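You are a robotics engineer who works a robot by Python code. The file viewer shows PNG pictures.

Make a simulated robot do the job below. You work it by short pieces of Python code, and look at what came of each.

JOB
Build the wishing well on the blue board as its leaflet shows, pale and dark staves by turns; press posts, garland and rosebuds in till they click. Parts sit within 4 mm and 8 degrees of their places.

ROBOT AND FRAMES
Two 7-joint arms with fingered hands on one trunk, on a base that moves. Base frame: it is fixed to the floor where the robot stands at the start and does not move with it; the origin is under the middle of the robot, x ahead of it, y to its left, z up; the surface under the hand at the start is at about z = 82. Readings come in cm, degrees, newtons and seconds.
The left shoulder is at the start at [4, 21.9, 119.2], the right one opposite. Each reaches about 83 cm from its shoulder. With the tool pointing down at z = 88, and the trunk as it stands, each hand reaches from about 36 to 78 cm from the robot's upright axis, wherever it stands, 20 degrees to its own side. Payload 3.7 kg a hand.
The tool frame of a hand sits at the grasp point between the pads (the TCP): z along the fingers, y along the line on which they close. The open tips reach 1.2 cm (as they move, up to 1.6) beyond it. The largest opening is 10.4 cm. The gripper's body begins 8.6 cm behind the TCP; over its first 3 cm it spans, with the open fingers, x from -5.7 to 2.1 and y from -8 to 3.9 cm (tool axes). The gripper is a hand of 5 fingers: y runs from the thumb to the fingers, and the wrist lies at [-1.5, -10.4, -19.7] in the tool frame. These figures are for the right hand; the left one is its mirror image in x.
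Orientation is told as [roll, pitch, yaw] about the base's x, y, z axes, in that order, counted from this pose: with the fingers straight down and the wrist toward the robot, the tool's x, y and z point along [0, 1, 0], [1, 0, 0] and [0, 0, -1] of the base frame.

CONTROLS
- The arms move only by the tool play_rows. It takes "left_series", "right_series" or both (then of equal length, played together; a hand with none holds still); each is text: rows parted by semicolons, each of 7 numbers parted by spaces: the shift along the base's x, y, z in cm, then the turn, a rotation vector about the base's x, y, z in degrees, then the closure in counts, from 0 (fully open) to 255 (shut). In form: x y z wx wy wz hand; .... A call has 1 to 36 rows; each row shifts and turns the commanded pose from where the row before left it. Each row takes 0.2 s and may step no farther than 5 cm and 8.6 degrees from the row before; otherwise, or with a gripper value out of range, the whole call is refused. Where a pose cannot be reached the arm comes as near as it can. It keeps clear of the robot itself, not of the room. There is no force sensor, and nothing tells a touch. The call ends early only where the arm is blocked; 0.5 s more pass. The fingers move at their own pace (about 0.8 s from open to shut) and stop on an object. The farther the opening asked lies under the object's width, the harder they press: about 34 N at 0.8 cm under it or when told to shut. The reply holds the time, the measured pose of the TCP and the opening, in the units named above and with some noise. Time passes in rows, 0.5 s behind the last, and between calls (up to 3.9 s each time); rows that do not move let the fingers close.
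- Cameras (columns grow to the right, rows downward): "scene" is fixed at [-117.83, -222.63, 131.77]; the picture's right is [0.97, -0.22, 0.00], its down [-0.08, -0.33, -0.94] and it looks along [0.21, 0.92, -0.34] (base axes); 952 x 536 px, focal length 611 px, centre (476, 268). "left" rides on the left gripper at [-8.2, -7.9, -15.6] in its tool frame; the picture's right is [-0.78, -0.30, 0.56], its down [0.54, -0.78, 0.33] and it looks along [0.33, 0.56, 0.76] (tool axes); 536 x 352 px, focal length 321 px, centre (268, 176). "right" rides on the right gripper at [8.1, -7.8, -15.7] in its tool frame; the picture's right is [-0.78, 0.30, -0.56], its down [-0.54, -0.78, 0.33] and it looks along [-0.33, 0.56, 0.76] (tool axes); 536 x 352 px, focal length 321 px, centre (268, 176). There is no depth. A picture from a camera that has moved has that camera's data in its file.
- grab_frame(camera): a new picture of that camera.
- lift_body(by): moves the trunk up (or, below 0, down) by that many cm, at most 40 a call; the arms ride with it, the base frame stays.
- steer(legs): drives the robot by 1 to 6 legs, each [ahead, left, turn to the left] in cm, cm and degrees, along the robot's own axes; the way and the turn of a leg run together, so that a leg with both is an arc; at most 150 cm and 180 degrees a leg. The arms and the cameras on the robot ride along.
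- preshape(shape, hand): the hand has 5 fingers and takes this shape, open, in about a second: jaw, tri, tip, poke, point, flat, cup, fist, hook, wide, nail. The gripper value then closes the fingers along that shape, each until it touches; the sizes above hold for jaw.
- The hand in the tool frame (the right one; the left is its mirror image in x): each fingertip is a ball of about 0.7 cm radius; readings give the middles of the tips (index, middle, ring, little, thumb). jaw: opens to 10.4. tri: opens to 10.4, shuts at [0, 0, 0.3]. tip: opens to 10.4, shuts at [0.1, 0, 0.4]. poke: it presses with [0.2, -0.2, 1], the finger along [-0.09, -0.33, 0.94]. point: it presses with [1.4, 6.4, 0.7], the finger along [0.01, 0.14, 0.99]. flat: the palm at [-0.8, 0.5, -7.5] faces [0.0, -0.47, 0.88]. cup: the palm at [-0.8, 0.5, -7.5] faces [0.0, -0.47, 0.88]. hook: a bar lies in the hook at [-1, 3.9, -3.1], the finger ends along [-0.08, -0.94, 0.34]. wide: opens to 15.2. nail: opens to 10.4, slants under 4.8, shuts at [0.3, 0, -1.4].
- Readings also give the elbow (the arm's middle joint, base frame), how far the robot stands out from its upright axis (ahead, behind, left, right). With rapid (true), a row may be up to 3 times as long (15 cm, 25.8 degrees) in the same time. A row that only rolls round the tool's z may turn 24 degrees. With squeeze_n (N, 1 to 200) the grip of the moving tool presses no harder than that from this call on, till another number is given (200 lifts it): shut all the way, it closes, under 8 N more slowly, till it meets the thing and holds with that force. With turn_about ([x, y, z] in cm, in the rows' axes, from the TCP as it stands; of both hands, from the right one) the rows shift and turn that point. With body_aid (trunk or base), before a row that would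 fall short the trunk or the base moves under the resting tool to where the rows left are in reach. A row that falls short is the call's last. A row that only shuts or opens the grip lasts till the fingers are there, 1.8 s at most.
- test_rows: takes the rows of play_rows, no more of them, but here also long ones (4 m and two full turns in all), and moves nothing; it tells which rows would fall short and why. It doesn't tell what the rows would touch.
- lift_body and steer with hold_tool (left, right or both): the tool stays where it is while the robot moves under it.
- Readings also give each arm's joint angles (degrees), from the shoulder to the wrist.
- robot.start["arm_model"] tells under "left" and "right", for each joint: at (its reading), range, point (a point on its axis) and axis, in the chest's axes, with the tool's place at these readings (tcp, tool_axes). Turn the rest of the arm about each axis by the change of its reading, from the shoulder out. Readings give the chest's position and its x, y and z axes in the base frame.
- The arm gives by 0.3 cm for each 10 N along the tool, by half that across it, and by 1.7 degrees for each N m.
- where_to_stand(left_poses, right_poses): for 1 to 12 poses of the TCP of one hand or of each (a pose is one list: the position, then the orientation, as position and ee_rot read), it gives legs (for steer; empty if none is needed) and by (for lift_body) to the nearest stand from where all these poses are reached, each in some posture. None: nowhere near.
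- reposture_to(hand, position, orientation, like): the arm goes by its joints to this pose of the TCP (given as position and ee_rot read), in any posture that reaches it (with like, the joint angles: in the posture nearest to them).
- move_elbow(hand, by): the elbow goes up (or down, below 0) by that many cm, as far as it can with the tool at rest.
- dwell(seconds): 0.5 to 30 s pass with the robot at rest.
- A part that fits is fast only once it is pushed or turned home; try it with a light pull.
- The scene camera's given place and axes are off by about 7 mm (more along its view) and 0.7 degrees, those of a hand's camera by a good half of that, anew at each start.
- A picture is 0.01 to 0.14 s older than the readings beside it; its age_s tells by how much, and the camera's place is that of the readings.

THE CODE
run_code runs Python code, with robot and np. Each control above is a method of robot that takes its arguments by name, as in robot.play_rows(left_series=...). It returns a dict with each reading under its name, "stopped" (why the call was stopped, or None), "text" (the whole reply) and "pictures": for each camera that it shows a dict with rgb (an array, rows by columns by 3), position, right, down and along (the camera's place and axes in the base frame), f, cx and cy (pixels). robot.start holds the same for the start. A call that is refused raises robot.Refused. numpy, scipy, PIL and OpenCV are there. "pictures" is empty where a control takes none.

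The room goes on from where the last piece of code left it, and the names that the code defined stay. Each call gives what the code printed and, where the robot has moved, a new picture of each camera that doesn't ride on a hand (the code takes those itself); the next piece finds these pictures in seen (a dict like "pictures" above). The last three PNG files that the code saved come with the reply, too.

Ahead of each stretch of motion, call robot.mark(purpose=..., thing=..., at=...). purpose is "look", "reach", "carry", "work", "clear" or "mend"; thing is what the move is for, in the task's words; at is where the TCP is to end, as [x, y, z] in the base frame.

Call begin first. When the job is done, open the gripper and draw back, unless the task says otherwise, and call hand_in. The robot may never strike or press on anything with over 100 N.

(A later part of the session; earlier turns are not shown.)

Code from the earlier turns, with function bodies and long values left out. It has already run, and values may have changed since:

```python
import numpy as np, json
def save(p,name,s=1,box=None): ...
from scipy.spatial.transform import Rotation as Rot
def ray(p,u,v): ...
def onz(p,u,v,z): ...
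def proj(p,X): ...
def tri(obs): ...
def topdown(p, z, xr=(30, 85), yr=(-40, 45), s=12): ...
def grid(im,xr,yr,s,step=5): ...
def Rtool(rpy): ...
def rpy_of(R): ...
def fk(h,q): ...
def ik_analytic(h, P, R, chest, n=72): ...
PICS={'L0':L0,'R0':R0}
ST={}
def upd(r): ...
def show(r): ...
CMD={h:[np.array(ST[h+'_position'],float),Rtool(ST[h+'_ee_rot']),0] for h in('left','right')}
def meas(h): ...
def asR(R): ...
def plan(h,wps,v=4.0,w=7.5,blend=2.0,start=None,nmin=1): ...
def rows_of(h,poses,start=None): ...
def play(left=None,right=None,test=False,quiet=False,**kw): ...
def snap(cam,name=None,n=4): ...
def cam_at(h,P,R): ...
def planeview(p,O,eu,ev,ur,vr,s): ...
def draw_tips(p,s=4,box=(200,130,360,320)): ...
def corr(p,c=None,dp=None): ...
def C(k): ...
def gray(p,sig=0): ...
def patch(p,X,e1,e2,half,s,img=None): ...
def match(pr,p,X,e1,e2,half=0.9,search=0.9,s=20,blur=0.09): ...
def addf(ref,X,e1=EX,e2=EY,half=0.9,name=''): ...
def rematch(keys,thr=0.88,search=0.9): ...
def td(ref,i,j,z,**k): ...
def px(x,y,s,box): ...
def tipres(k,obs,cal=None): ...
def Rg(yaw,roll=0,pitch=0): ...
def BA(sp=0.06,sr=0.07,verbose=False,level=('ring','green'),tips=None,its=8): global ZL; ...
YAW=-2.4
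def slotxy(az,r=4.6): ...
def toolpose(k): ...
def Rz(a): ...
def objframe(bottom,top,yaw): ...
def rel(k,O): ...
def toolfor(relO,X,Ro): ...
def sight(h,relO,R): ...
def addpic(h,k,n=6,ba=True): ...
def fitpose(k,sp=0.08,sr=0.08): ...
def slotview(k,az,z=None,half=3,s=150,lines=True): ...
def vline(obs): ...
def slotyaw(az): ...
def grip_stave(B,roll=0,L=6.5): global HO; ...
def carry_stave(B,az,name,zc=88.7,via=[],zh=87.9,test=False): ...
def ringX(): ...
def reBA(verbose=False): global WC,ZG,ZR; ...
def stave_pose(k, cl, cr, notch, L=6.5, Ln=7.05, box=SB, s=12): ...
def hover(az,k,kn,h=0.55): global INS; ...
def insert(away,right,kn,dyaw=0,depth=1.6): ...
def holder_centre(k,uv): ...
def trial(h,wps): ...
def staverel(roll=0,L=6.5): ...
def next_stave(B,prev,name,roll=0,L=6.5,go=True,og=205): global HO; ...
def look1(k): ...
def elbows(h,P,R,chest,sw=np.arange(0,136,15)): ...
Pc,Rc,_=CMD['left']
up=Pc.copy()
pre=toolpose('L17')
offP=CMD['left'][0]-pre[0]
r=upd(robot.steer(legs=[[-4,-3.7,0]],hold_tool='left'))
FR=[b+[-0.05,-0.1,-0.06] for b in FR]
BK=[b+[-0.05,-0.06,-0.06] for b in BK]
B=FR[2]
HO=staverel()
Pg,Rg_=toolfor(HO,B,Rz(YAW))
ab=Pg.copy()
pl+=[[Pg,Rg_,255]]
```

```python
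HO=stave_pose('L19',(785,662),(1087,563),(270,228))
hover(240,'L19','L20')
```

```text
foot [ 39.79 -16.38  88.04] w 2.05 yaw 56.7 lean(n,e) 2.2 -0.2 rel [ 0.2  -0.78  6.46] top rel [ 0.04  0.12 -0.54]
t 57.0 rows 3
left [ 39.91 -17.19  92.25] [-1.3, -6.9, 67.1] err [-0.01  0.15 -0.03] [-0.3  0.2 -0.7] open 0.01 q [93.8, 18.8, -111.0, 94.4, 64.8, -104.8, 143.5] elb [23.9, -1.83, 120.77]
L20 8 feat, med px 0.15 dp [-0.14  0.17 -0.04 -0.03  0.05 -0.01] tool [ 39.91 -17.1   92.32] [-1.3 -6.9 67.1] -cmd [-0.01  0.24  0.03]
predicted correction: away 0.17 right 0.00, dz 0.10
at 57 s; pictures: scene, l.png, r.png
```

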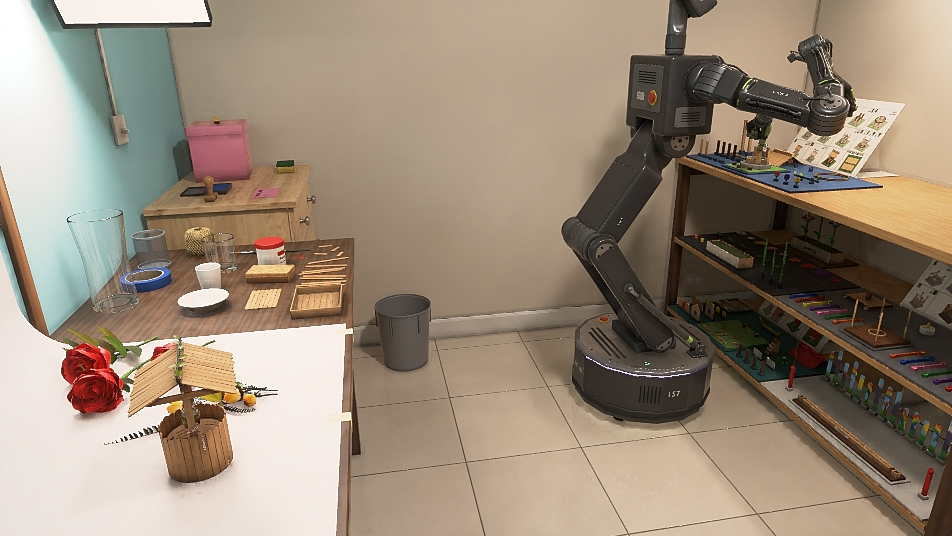

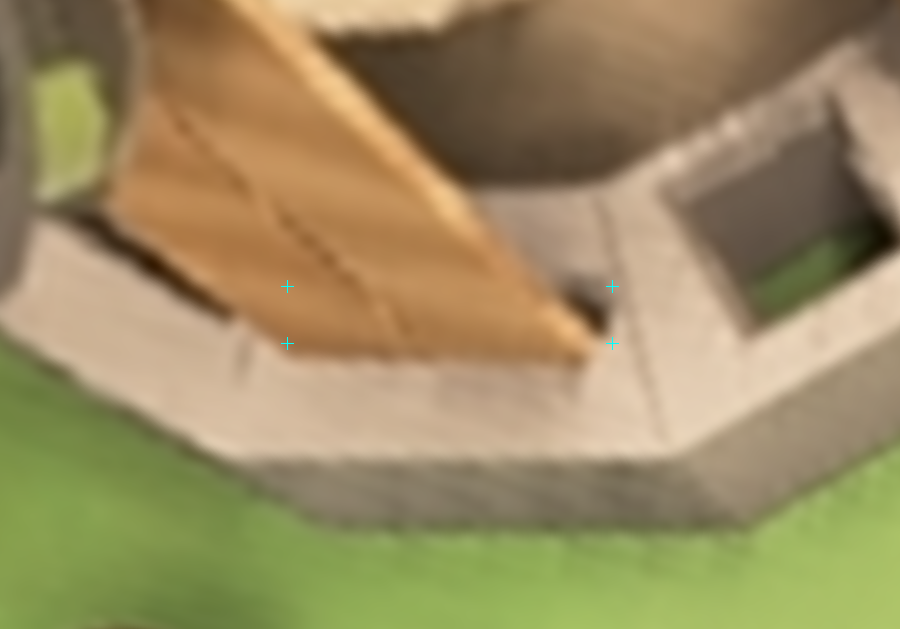

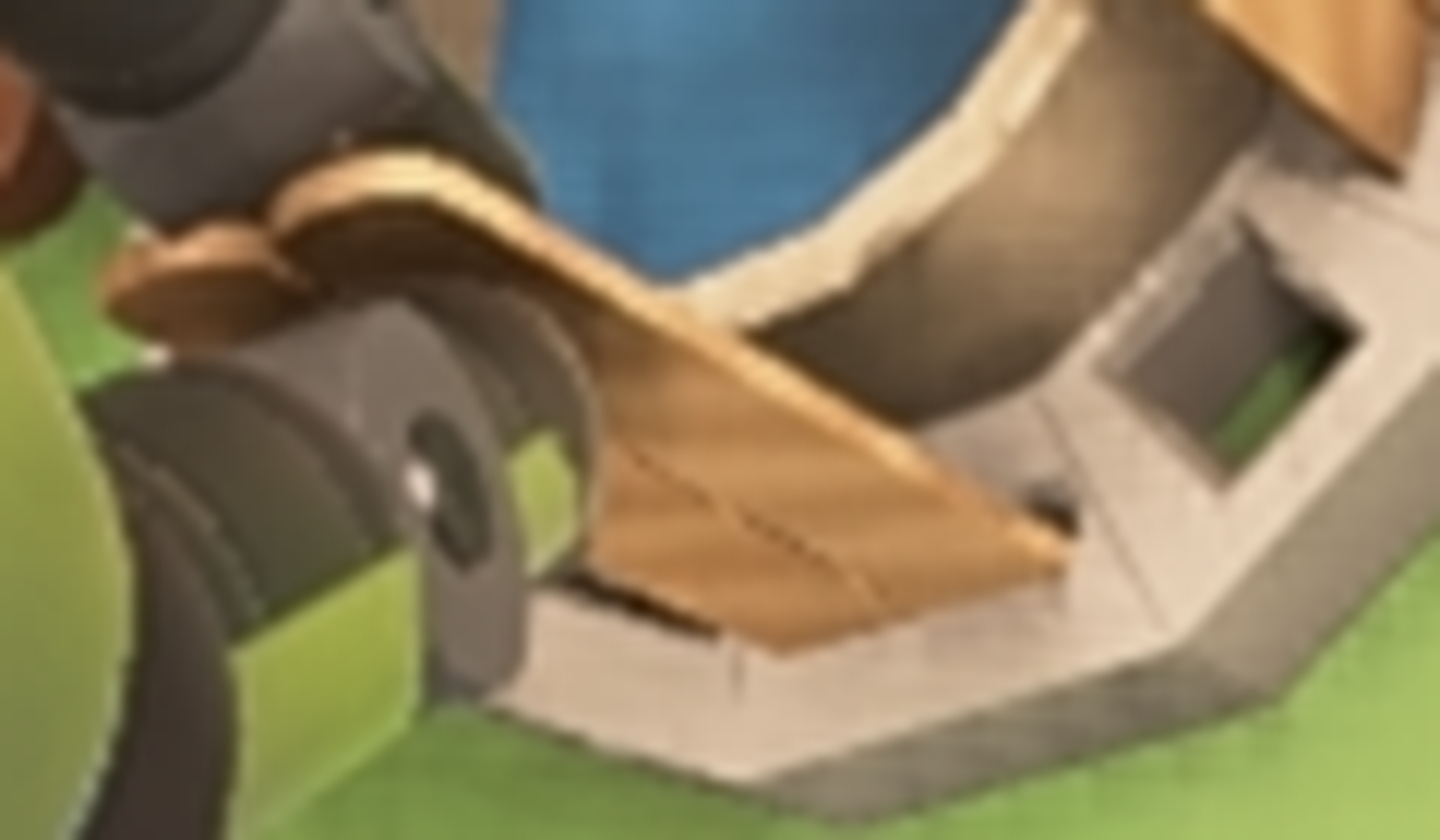

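```python
insert(0.24,0.01,'L21',dyaw=0.7,depth=1.5)
```

```text
t 58.7 rows 6
left [ 39.95 -16.74  90.35] [-1.7, -7.1, 68.1] err [-0.04  0.16  0.01] [-0.3 -0.2 -0.4] open 0.01 q [91.4, 18.6, -111.8, 93.0, 63.0, -103.7, 144.9] elb [23.63, -2.25, 119.45]
L21 9 feat, med px 0.25 dp [ 0.03  0.05  0.14 -0.04 -0.   -0.07] tool [ 40.01 -16.74  90.32] [-1.7 -7.1 68.1] -cmd [ 0.02  0.16 -0.01]
[-0.19, 0.3, 0.44] [-0.02, -0.82, 0.19]
at 59 s; pictures: scene, l.png, r.png
```

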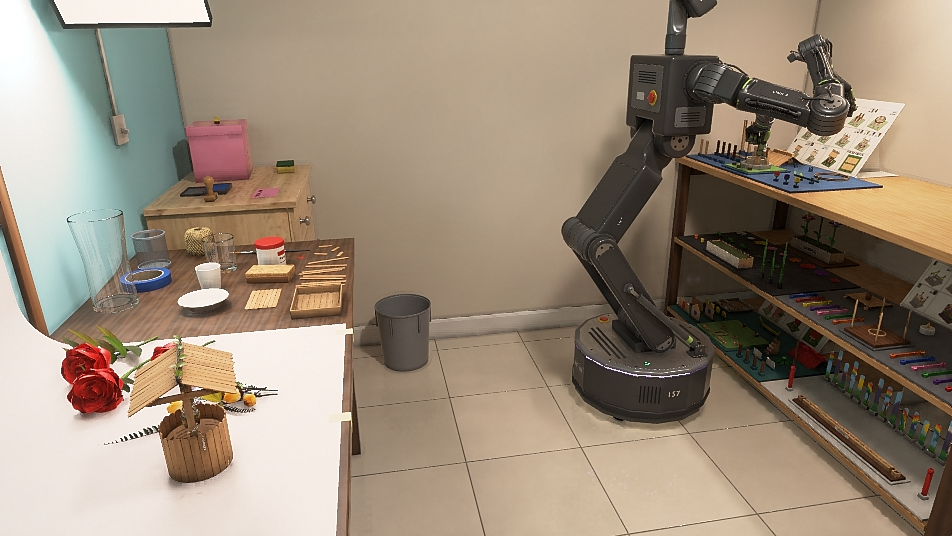

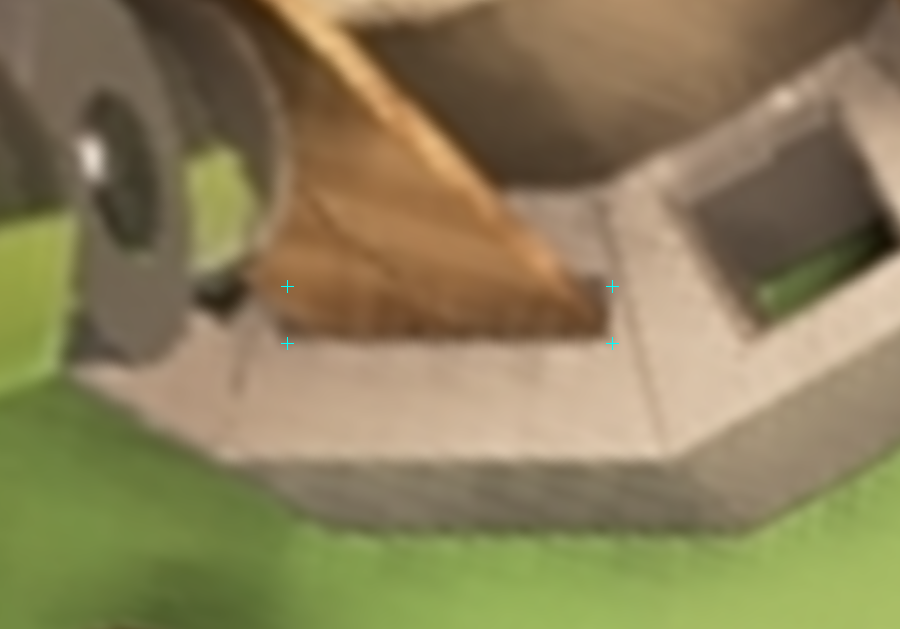

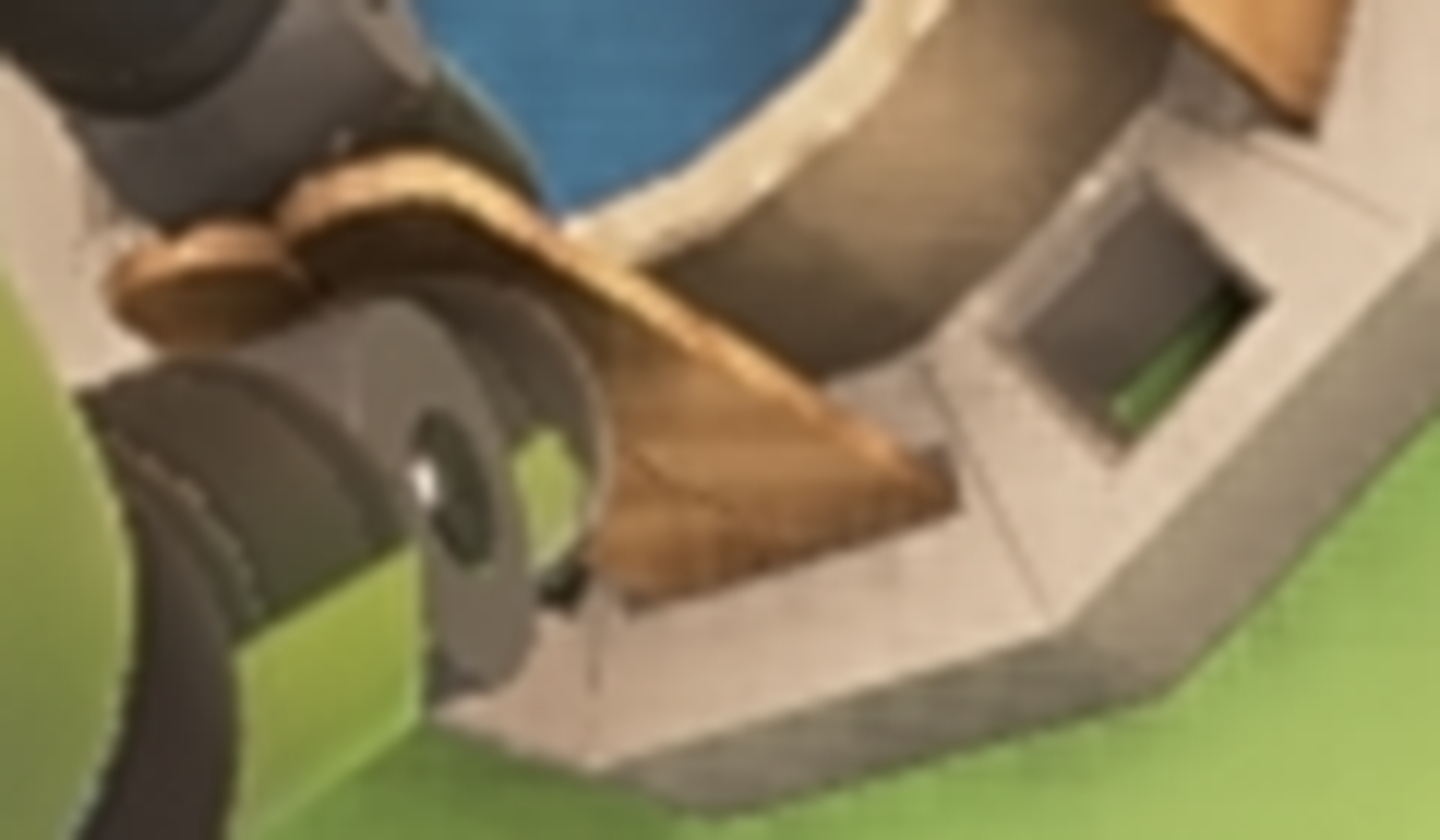

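```python
B=FR[3]
next_stave(B,'fourth pale stave','fifth pale stave')
snap('left','G5');save(PICS['G5'],'s.png',4,(230,170,400,330))
carry_stave(B,180,'fifth pale stave');look1('L22')
```

```text
t 65.0 rows 14
left [38.22 15.27 89.35] [-1.0, -4.9, 6.2] err [-0.05  0.13  0.03] [-0.2  0.2 -0.7] open 0.0 q [100.8, 82.1, -123.4, 97.1, 61.1, -29.9, 40.9] elb [-0.67, 21.02, 119.8]
[-0.77, 0.17, 0.38] [-0.1, -0.83, 0.24] out to y 27.250000000000004
t 68.3 rows 11
left [ 37.81 -12.45  94.44] [-0.9, -4.9, 6.2] err [-0.02  0.07  0.03] [-0.1  0.2 -0.7] open 0.0 q [99.7, 52.1, -114.6, 122.4, 41.3, -67.0, 92.4] elb [13.78, 13.63, 122.1]
L22 42 feat, med px 0.07 dp [-0.08 -0.04  0.07 -0.02  0.01 -0.08] tool [ 37.76 -12.49  94.47] [-0.9 -4.9  6.1] -cmd [-0.08  0.02  0.06]
[-0.56, 0.22, 0.4] [-0.13, -0.87, 0.2]
at 68 s; pictures: scene, s.png, l.png, r.png
```

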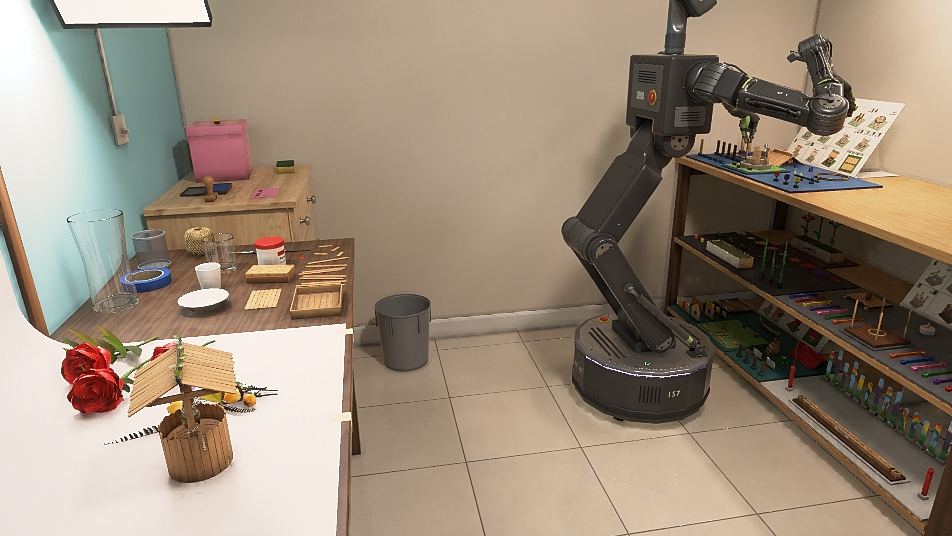

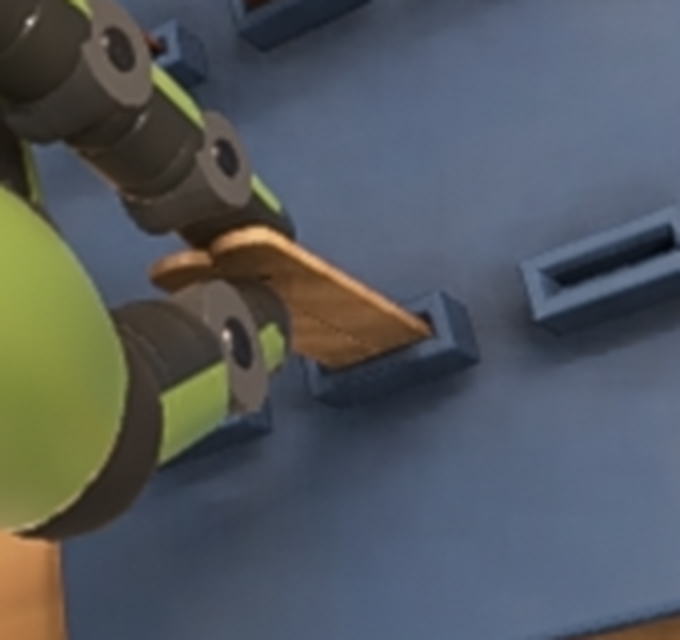

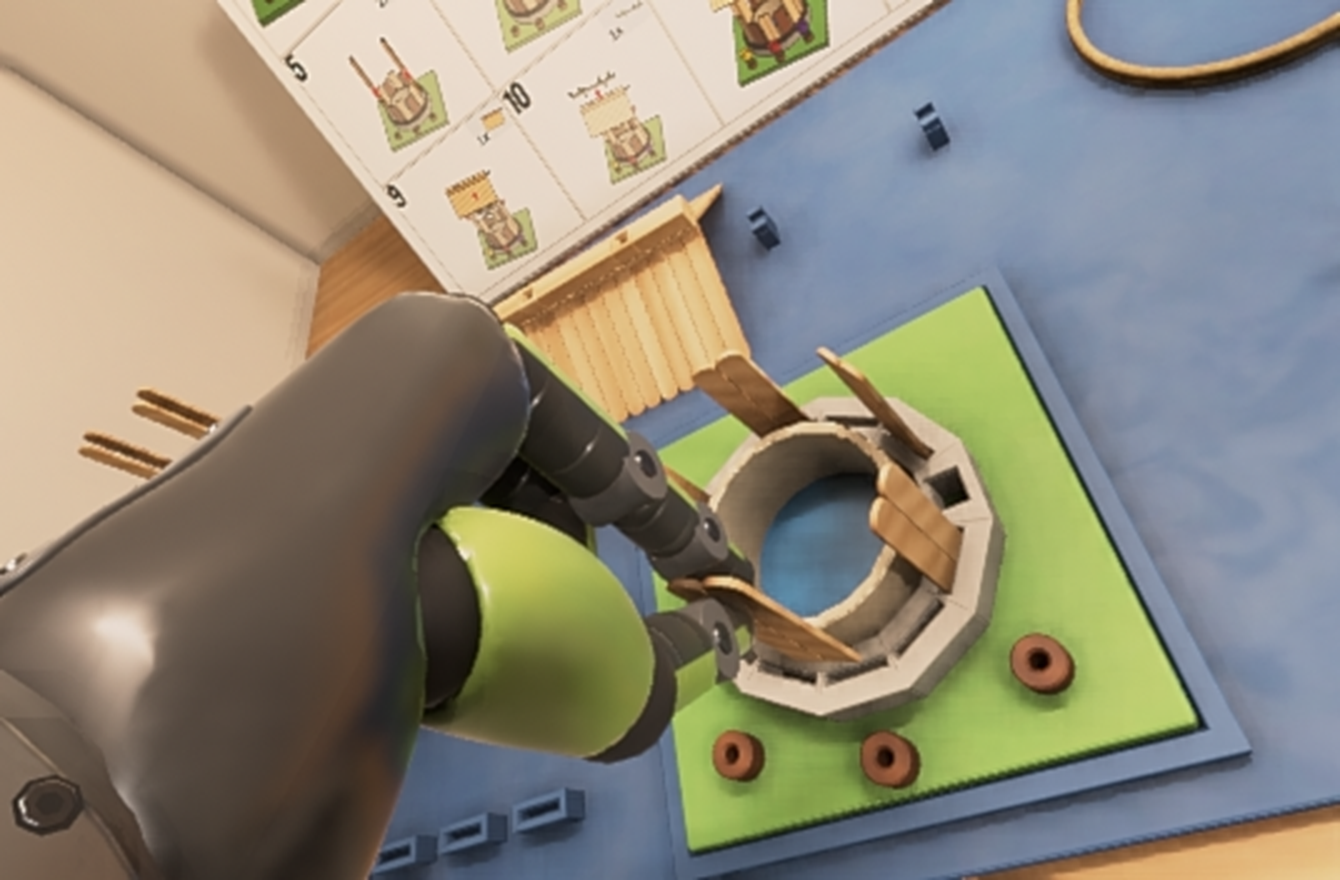

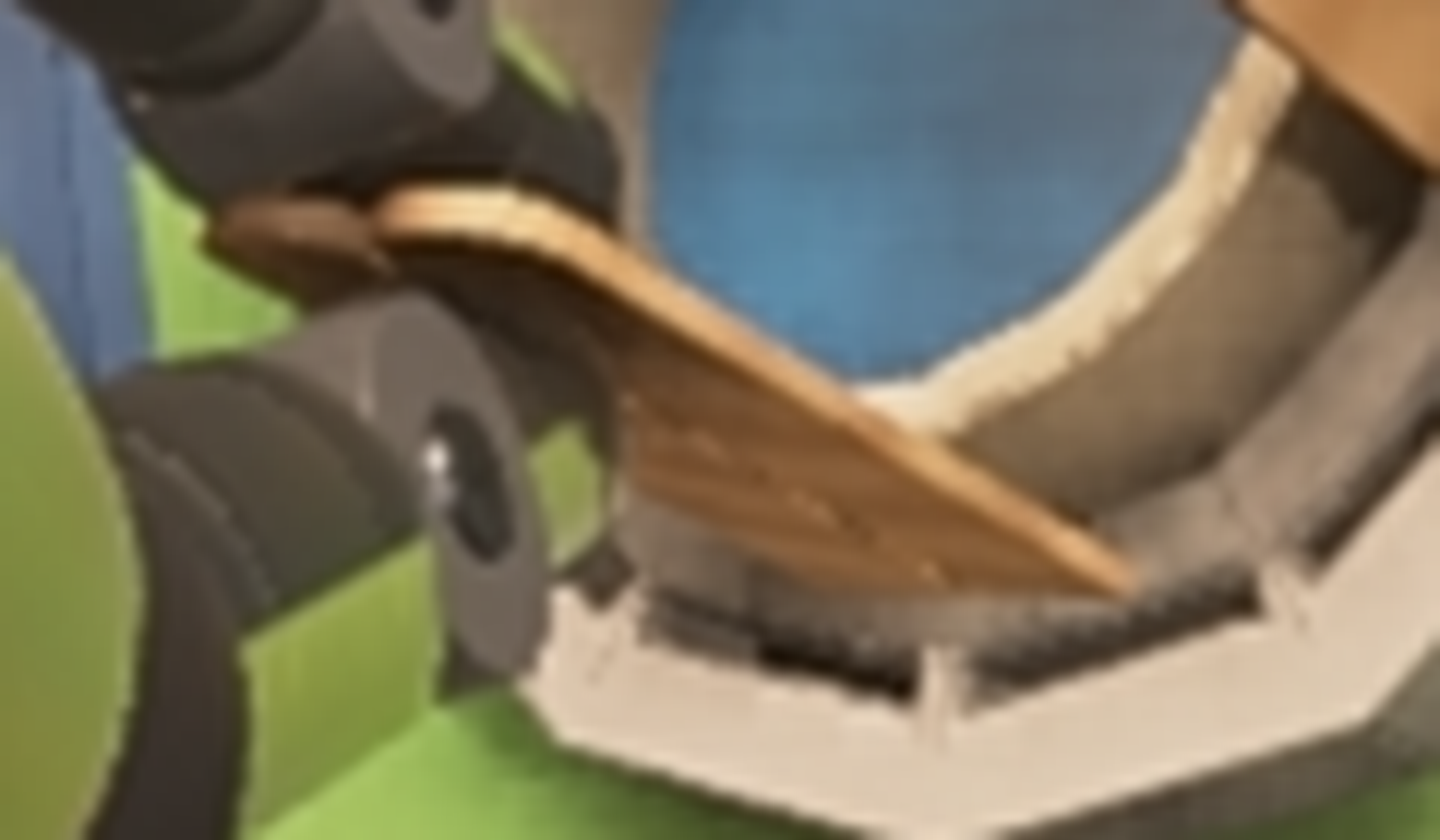

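```python
HO=stave_pose('L22',(828,594),(1140,598),(372,217))
hover(180,'L22','L23',h=0.65)
print(ST['left_fingertips'][0],ST['left_fingertips'][4])
```

```text
foot [ 37.51 -12.77  87.96] w 2.01 yaw -20.4 lean(n,e) 1.7 -1.3 rel [-0.14 -0.83  6.46] top rel [-0.49 -0.12 -0.55]
t 69.9 rows 6
left [ 37.71 -12.45  92.57] [-2.7, -5.9, 24.7] err [ 0.05 -0.06  0.13] [ 0.1  0.2 -0.3] open 0.0 q [94.0, 45.9, -112.0, 120.9, 39.2, -81.9, 111.5] elb [16.53, 11.51, 120.24]
L23 18 feat, med px 0.09 dp [-0.    0.06 -0.15 -0.01  0.16 -0.3 ] tool [ 37.7  -12.41  92.65] [-2.6 -5.8 24.4] -cmd [ 0.04 -0.01  0.21]
predicted correction: away -0.16 right 0.03, dz -0.14
[-0.56, 0.22, 0.4] [-0.13, -0.87, 0.2]
at 70 s; pictures: scene, l.png, r.png
```

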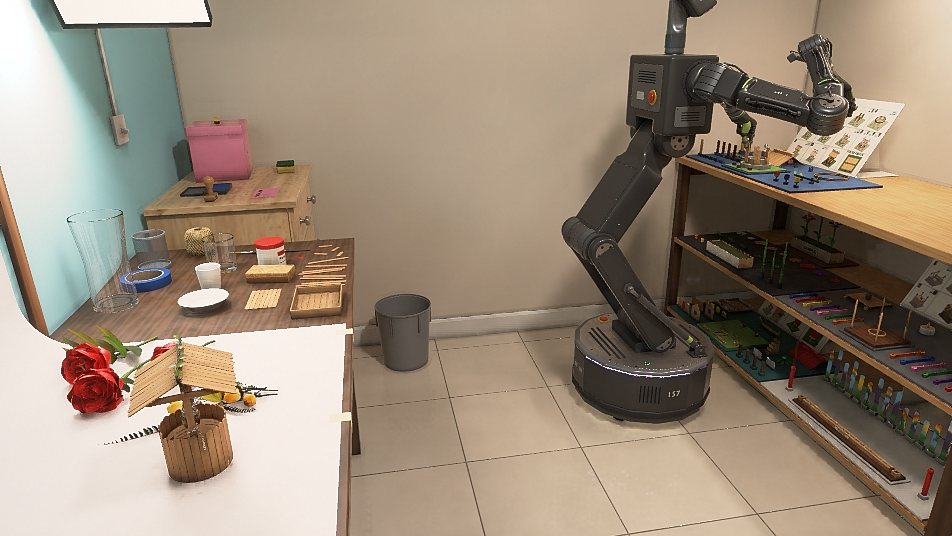

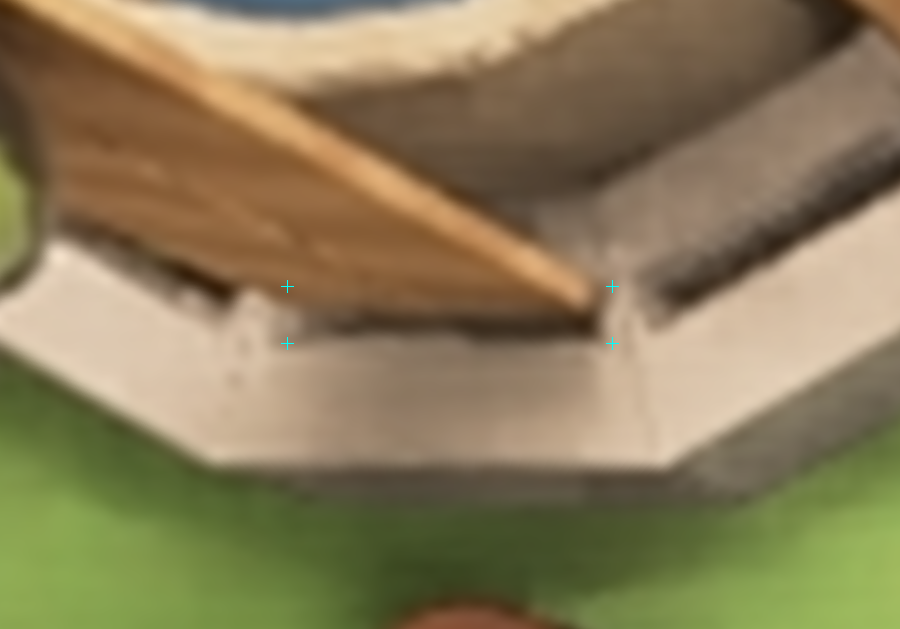

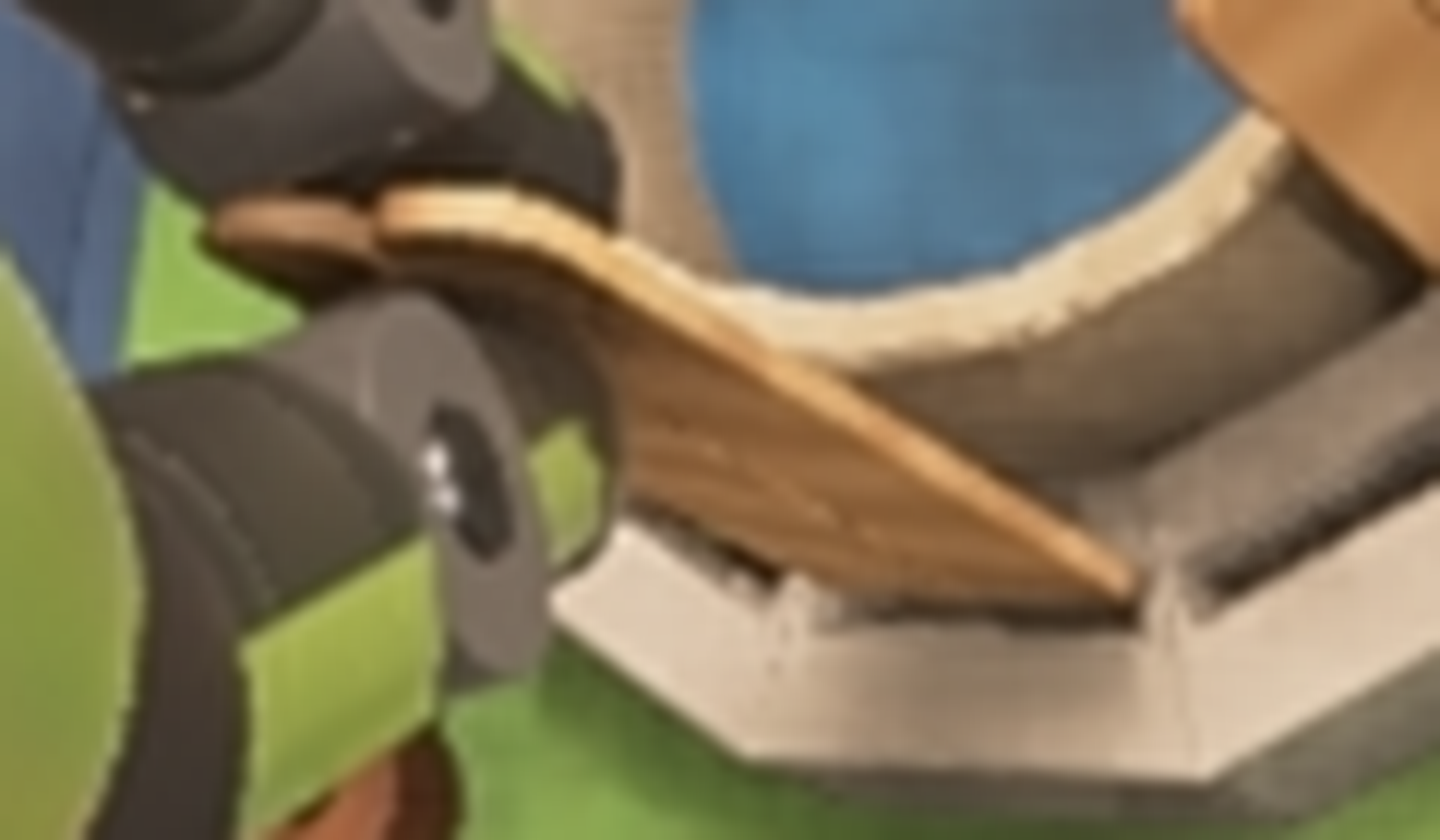

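```python
insert(-0.10,-0.05,'L24',depth=1.5)
```

```text
t 71.5 rows 6
left [ 37.79 -11.87  90.08] [-2.6, -5.9, 24.7] err [ 0.03  0.12 -0.07] [ 0.1  0.2 -0.3] open 0.0 q [91.0, 45.8, -113.9, 119.2, 35.3, -79.7, 113.0] elb [16.38, 10.93, 119.59]
L24 13 feat, med px 0.21 dp [ 0.    0.02  0.08 -0.04  0.2  -0.08] tool [ 37.79 -11.85  90.23] [-2.6 -5.8 24.6] -cmd [0.03 0.15 0.08]
[-0.56, 0.22, 0.4] [-0.13, -0.87, 0.2]
at 72 s; pictures: scene, l.png, r.png
```

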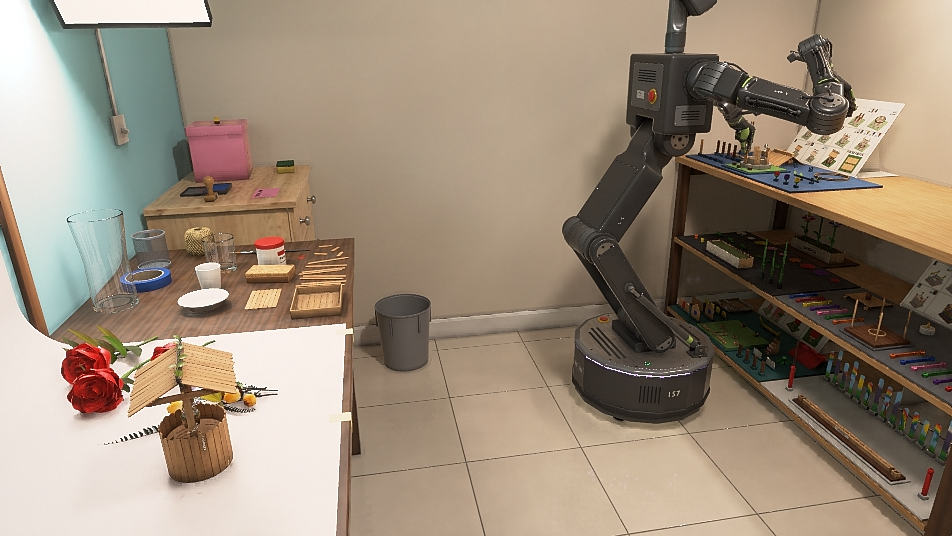

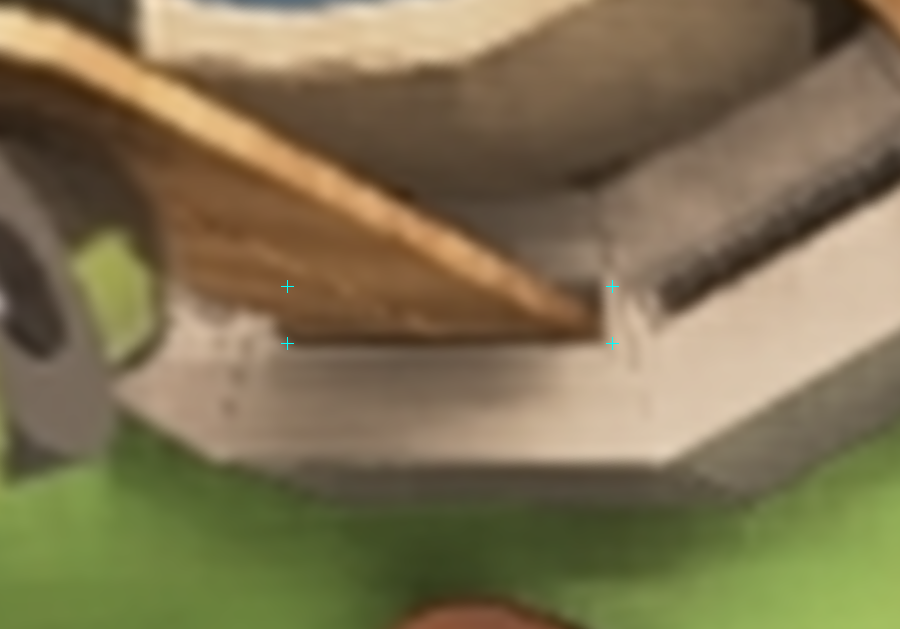

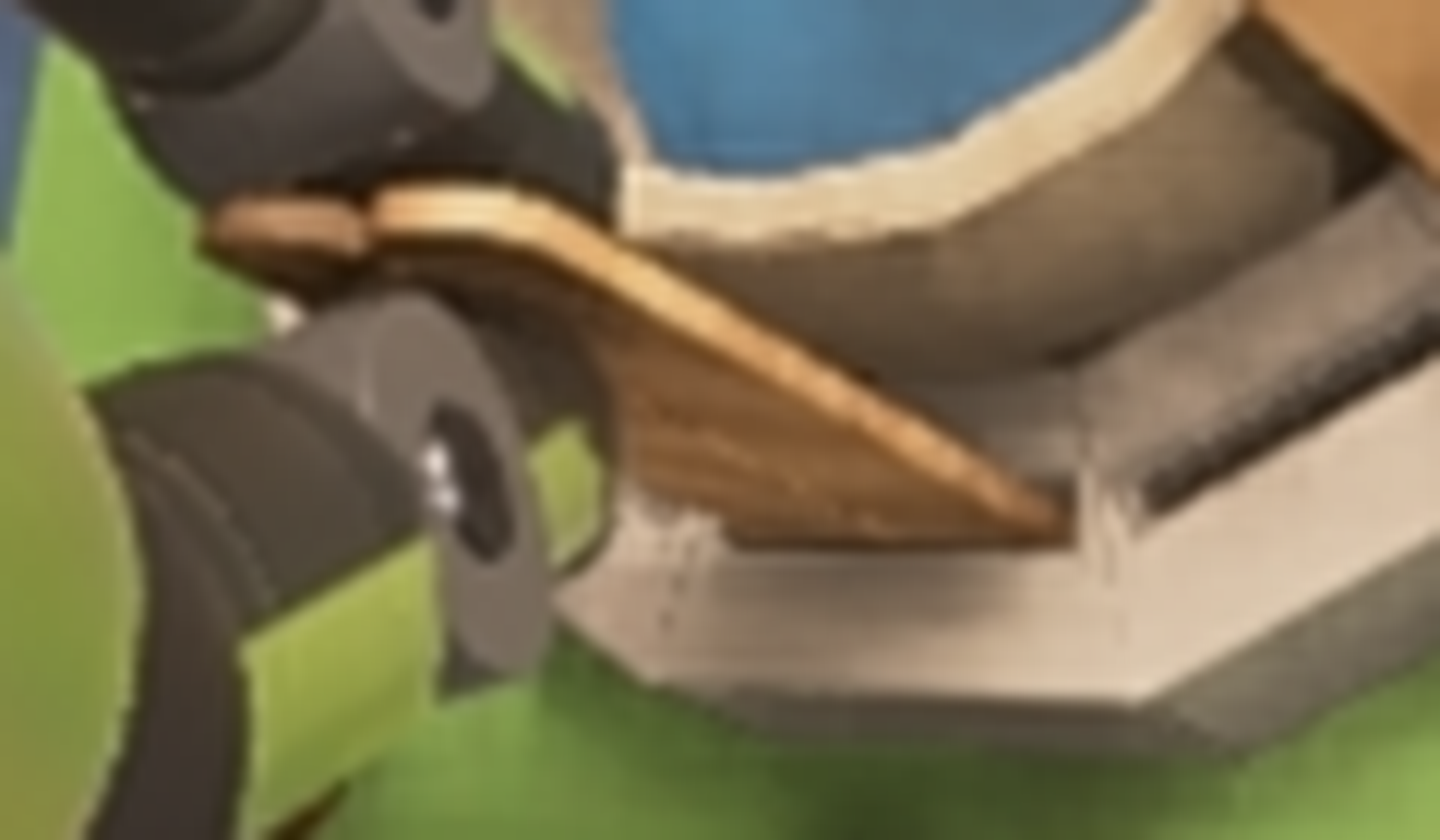

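```python
def staverel(roll=0,L=6.5):
    n=np.array([-0.10,0.99,0.09]);n/=np.linalg.norm(n);z=np.array([0,0,-1.]);z-=n*(n@z);z/=np.linalg.norm(z)
    z=Rot.from_rotvec(n*np.radians(-roll)).apply(z)
    c=np.array([-0.05,-0.1,0.35]);return c-z*(L-0.35),np.array([n,np.cross(z,n),z]).T
def next_stave(B,prev,name,roll=0,L=6.5,go=True,og=205,sq=6):
    global HO
    Pc,Rc,_=CMD['left']
    robot.mark(purpose='clear',thing=prev,at=list(Pc+[0,0,3]))
    play(left=[[Pc,Rc,og]],quiet=True)
    HO=staverel(roll,L);Pg,Rg_=toolfor(HO,B,Rz(YAW))
    robot.mark(purpose='reach',thing=name,at=list(Pg))
    up=Pc.copy();up[2]=93.7;ab=Pg.copy();ab[2]=93.2
    wps=[(up,None,og,2.5),(ab,Rg_,205)]
    if go:
        pl=plan('left',wps+[(Pg,Rg_,215,2)],blend=1);pl+=[[Pg,Rg_,255]]
    else: pl=plan('left',wps,blend=1)
    play(left=pl,squeeze_n=sq);print(ST['left_fingertips'][0],ST['left_fingertips'][4],'out to y',ST['stands out'][2]+ST['robot x, y, heading'][1])
B=FR[4]
next_stave(B,'fifth pale stave','sixth pale stave')
snap('left','G6');save(PICS['G6'],'s.png',4,(230,170,400,330))
```

```text
t 77.3 rows 13
left [38.52 19.81 89.41] [-0.8, -4.9, 2.9] err [0.06 0.38 0.09] [-0.3  0.2 -0.5] open 0.0 q [95.1, 82.6, -117.0, 87.6, 81.3, -26.6, 15.3] elb [-0.93, 20.62, 118.91]
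[-0.22, 0.23, 0.32] [0.04, -0.98, 0.27] out to y 27.250000000000004
at 77 s; pictures: scene, s.png
```

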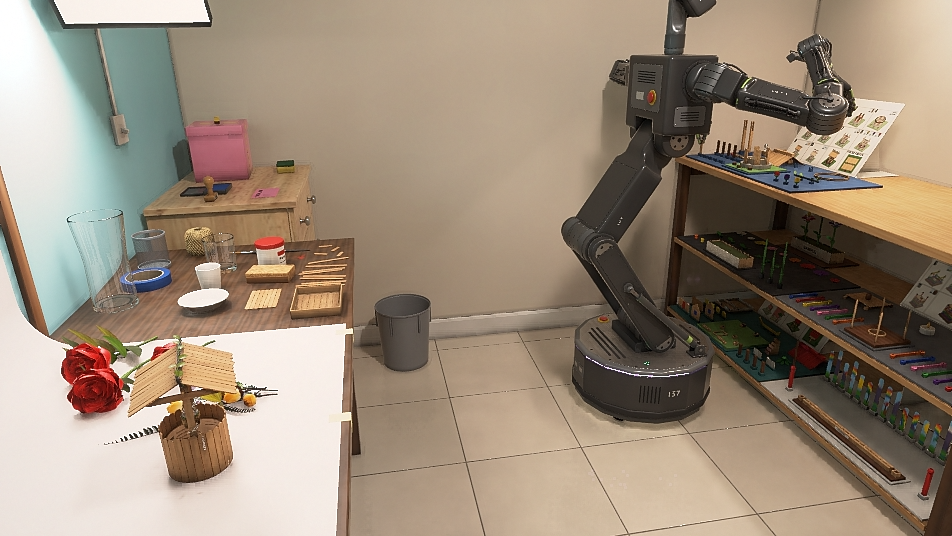

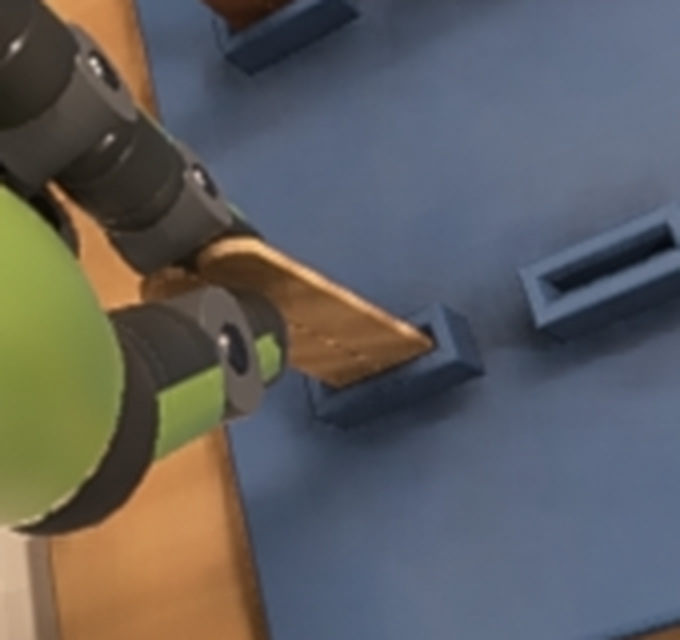

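```python
carry_stave(B,120,'sixth pale stave');look1('L25')
```

```text
t 80.1 rows 12
left [40.64 -8.55 94.46] [-0.7, -4.8, -57.0] err [0.32 0.17 0.05] [ 0.2  0.3 -0.4] open 0.0 q [96.9, 60.5, -109.8, 94.2, 118.4, -39.8, -38.5] elb [10.11, 16.17, 120.62]
L25 23 feat, med px 0.04 dp [ 0.06  0.12  0.02  0.05 -0.04 -0.04] tool [40.54 -8.48 94.49] [ -0.8  -4.9 -56.9] -cmd [0.22 0.25 0.09]
[-0.18, 0.52, 0.4] [0.03, -0.73, 0.24]
at 80 s; pictures: scene, l.png, r.png
```

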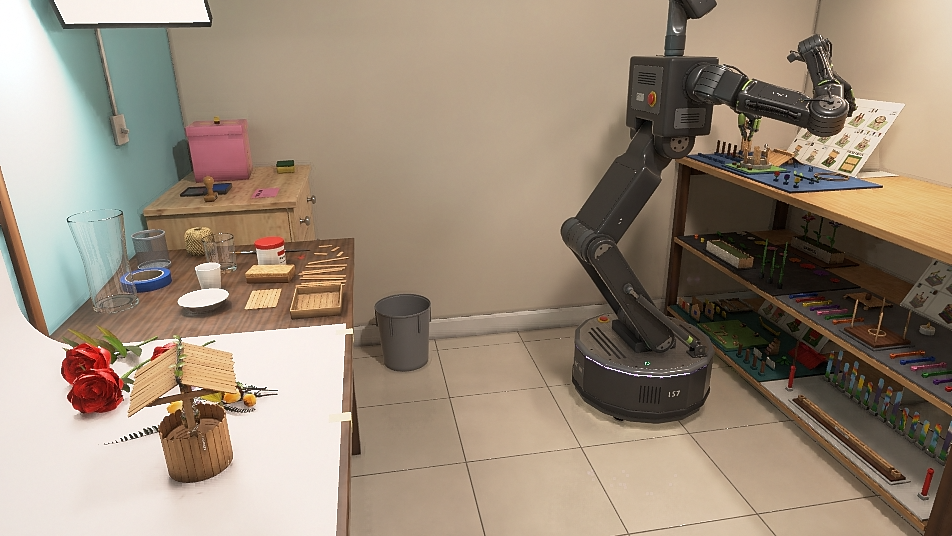

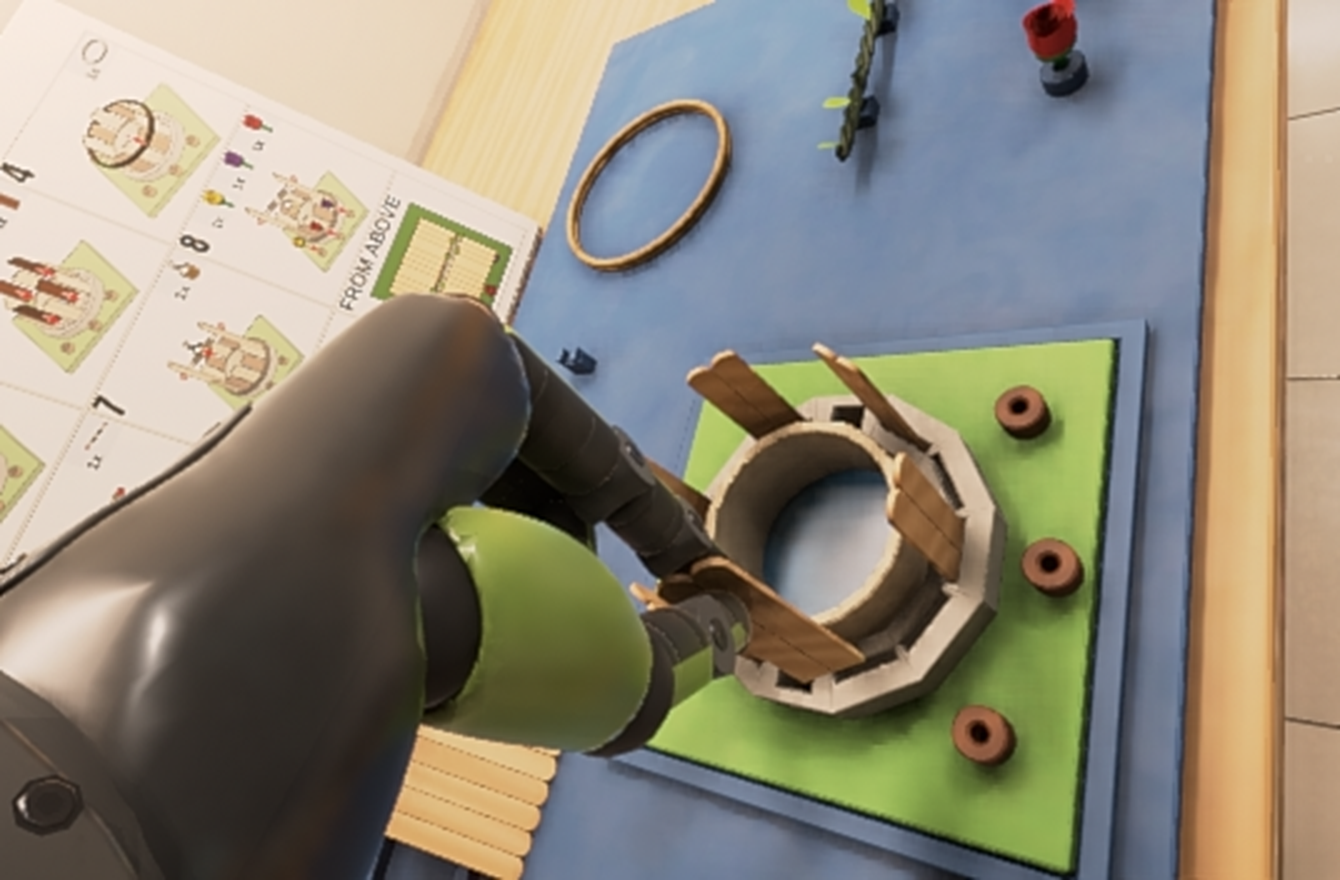

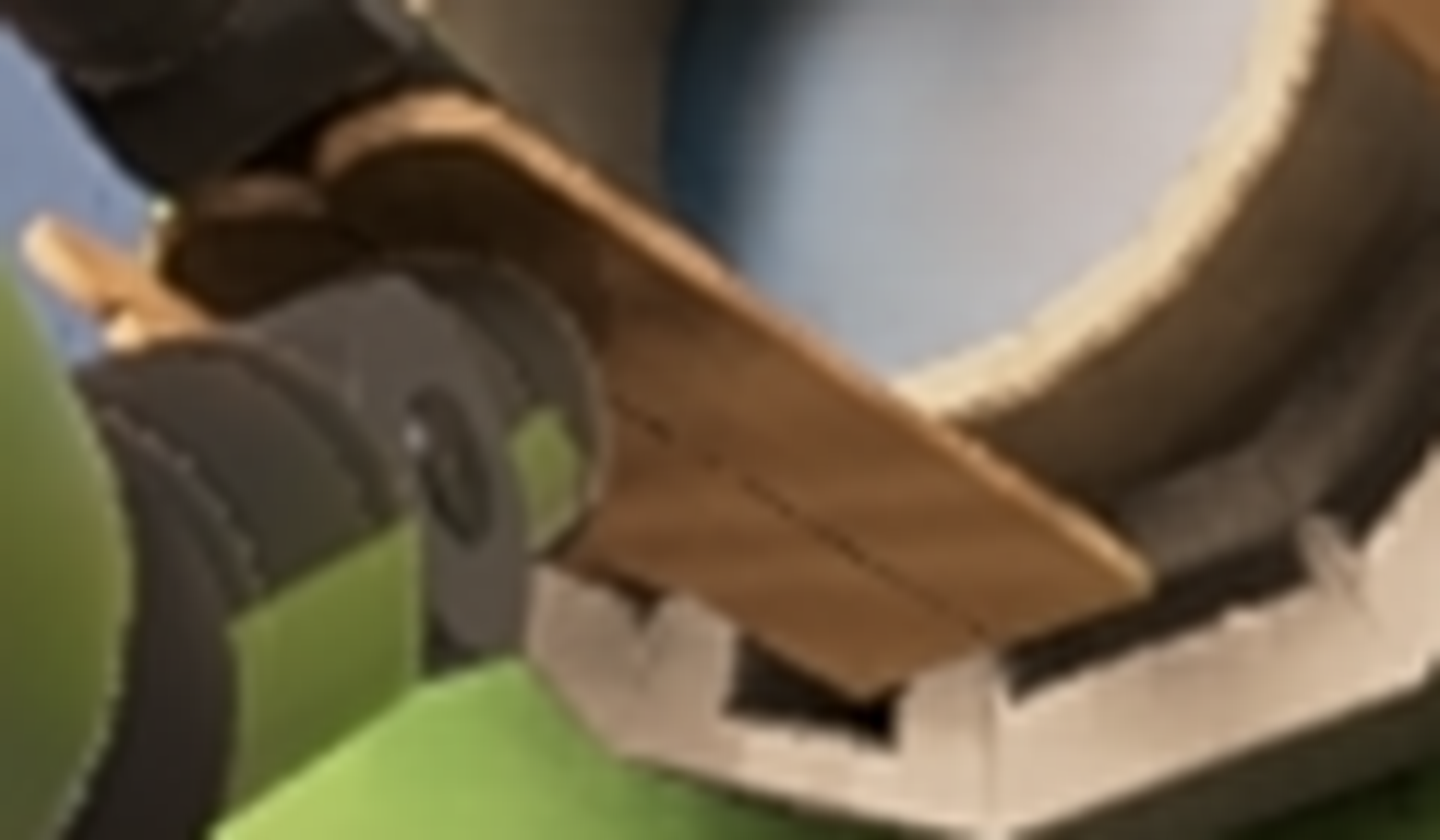

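```python
HO=stave_pose('L25',(862,703),(1160,588),(313,175))
hover(120,'L25','L26',h=0.65)
print(ST['left_fingertips'][0],ST['left_fingertips'][4])
```

```text
foot [40.   -8.09 87.99] w 2.01 yaw -63.4 lean(n,e) 6.6 0.6 rel [-0.15 -1.17  6.43] top rel [-0.26  0.24 -0.52]
t 81.2 rows 3
left [39.89 -8.34 92.51] [-0.9, -11.4, -55.8] err [0.11 0.2  0.06] [ 0.2  0.4 -0.2] open 0.0 q [89.7, 64.6, -106.5, 96.4, 123.1, -32.6, -46.5] elb [8.2, 17.41, 118.41]
L26 26 feat, med px 0.15 dp [-0.11  0.02 -0.04 -0.11 -0.01 -0.07] tool [39.8  -8.39 92.48] [ -0.8 -11.5 -55.9] -cmd [0.02 0.15 0.03]
predicted correction: away 0.03 right -0.24, dz 0.06
[-0.18, 0.52, 0.4] [0.03, -0.73, 0.24]
at 81 s; pictures: scene, l.png, r.png
```

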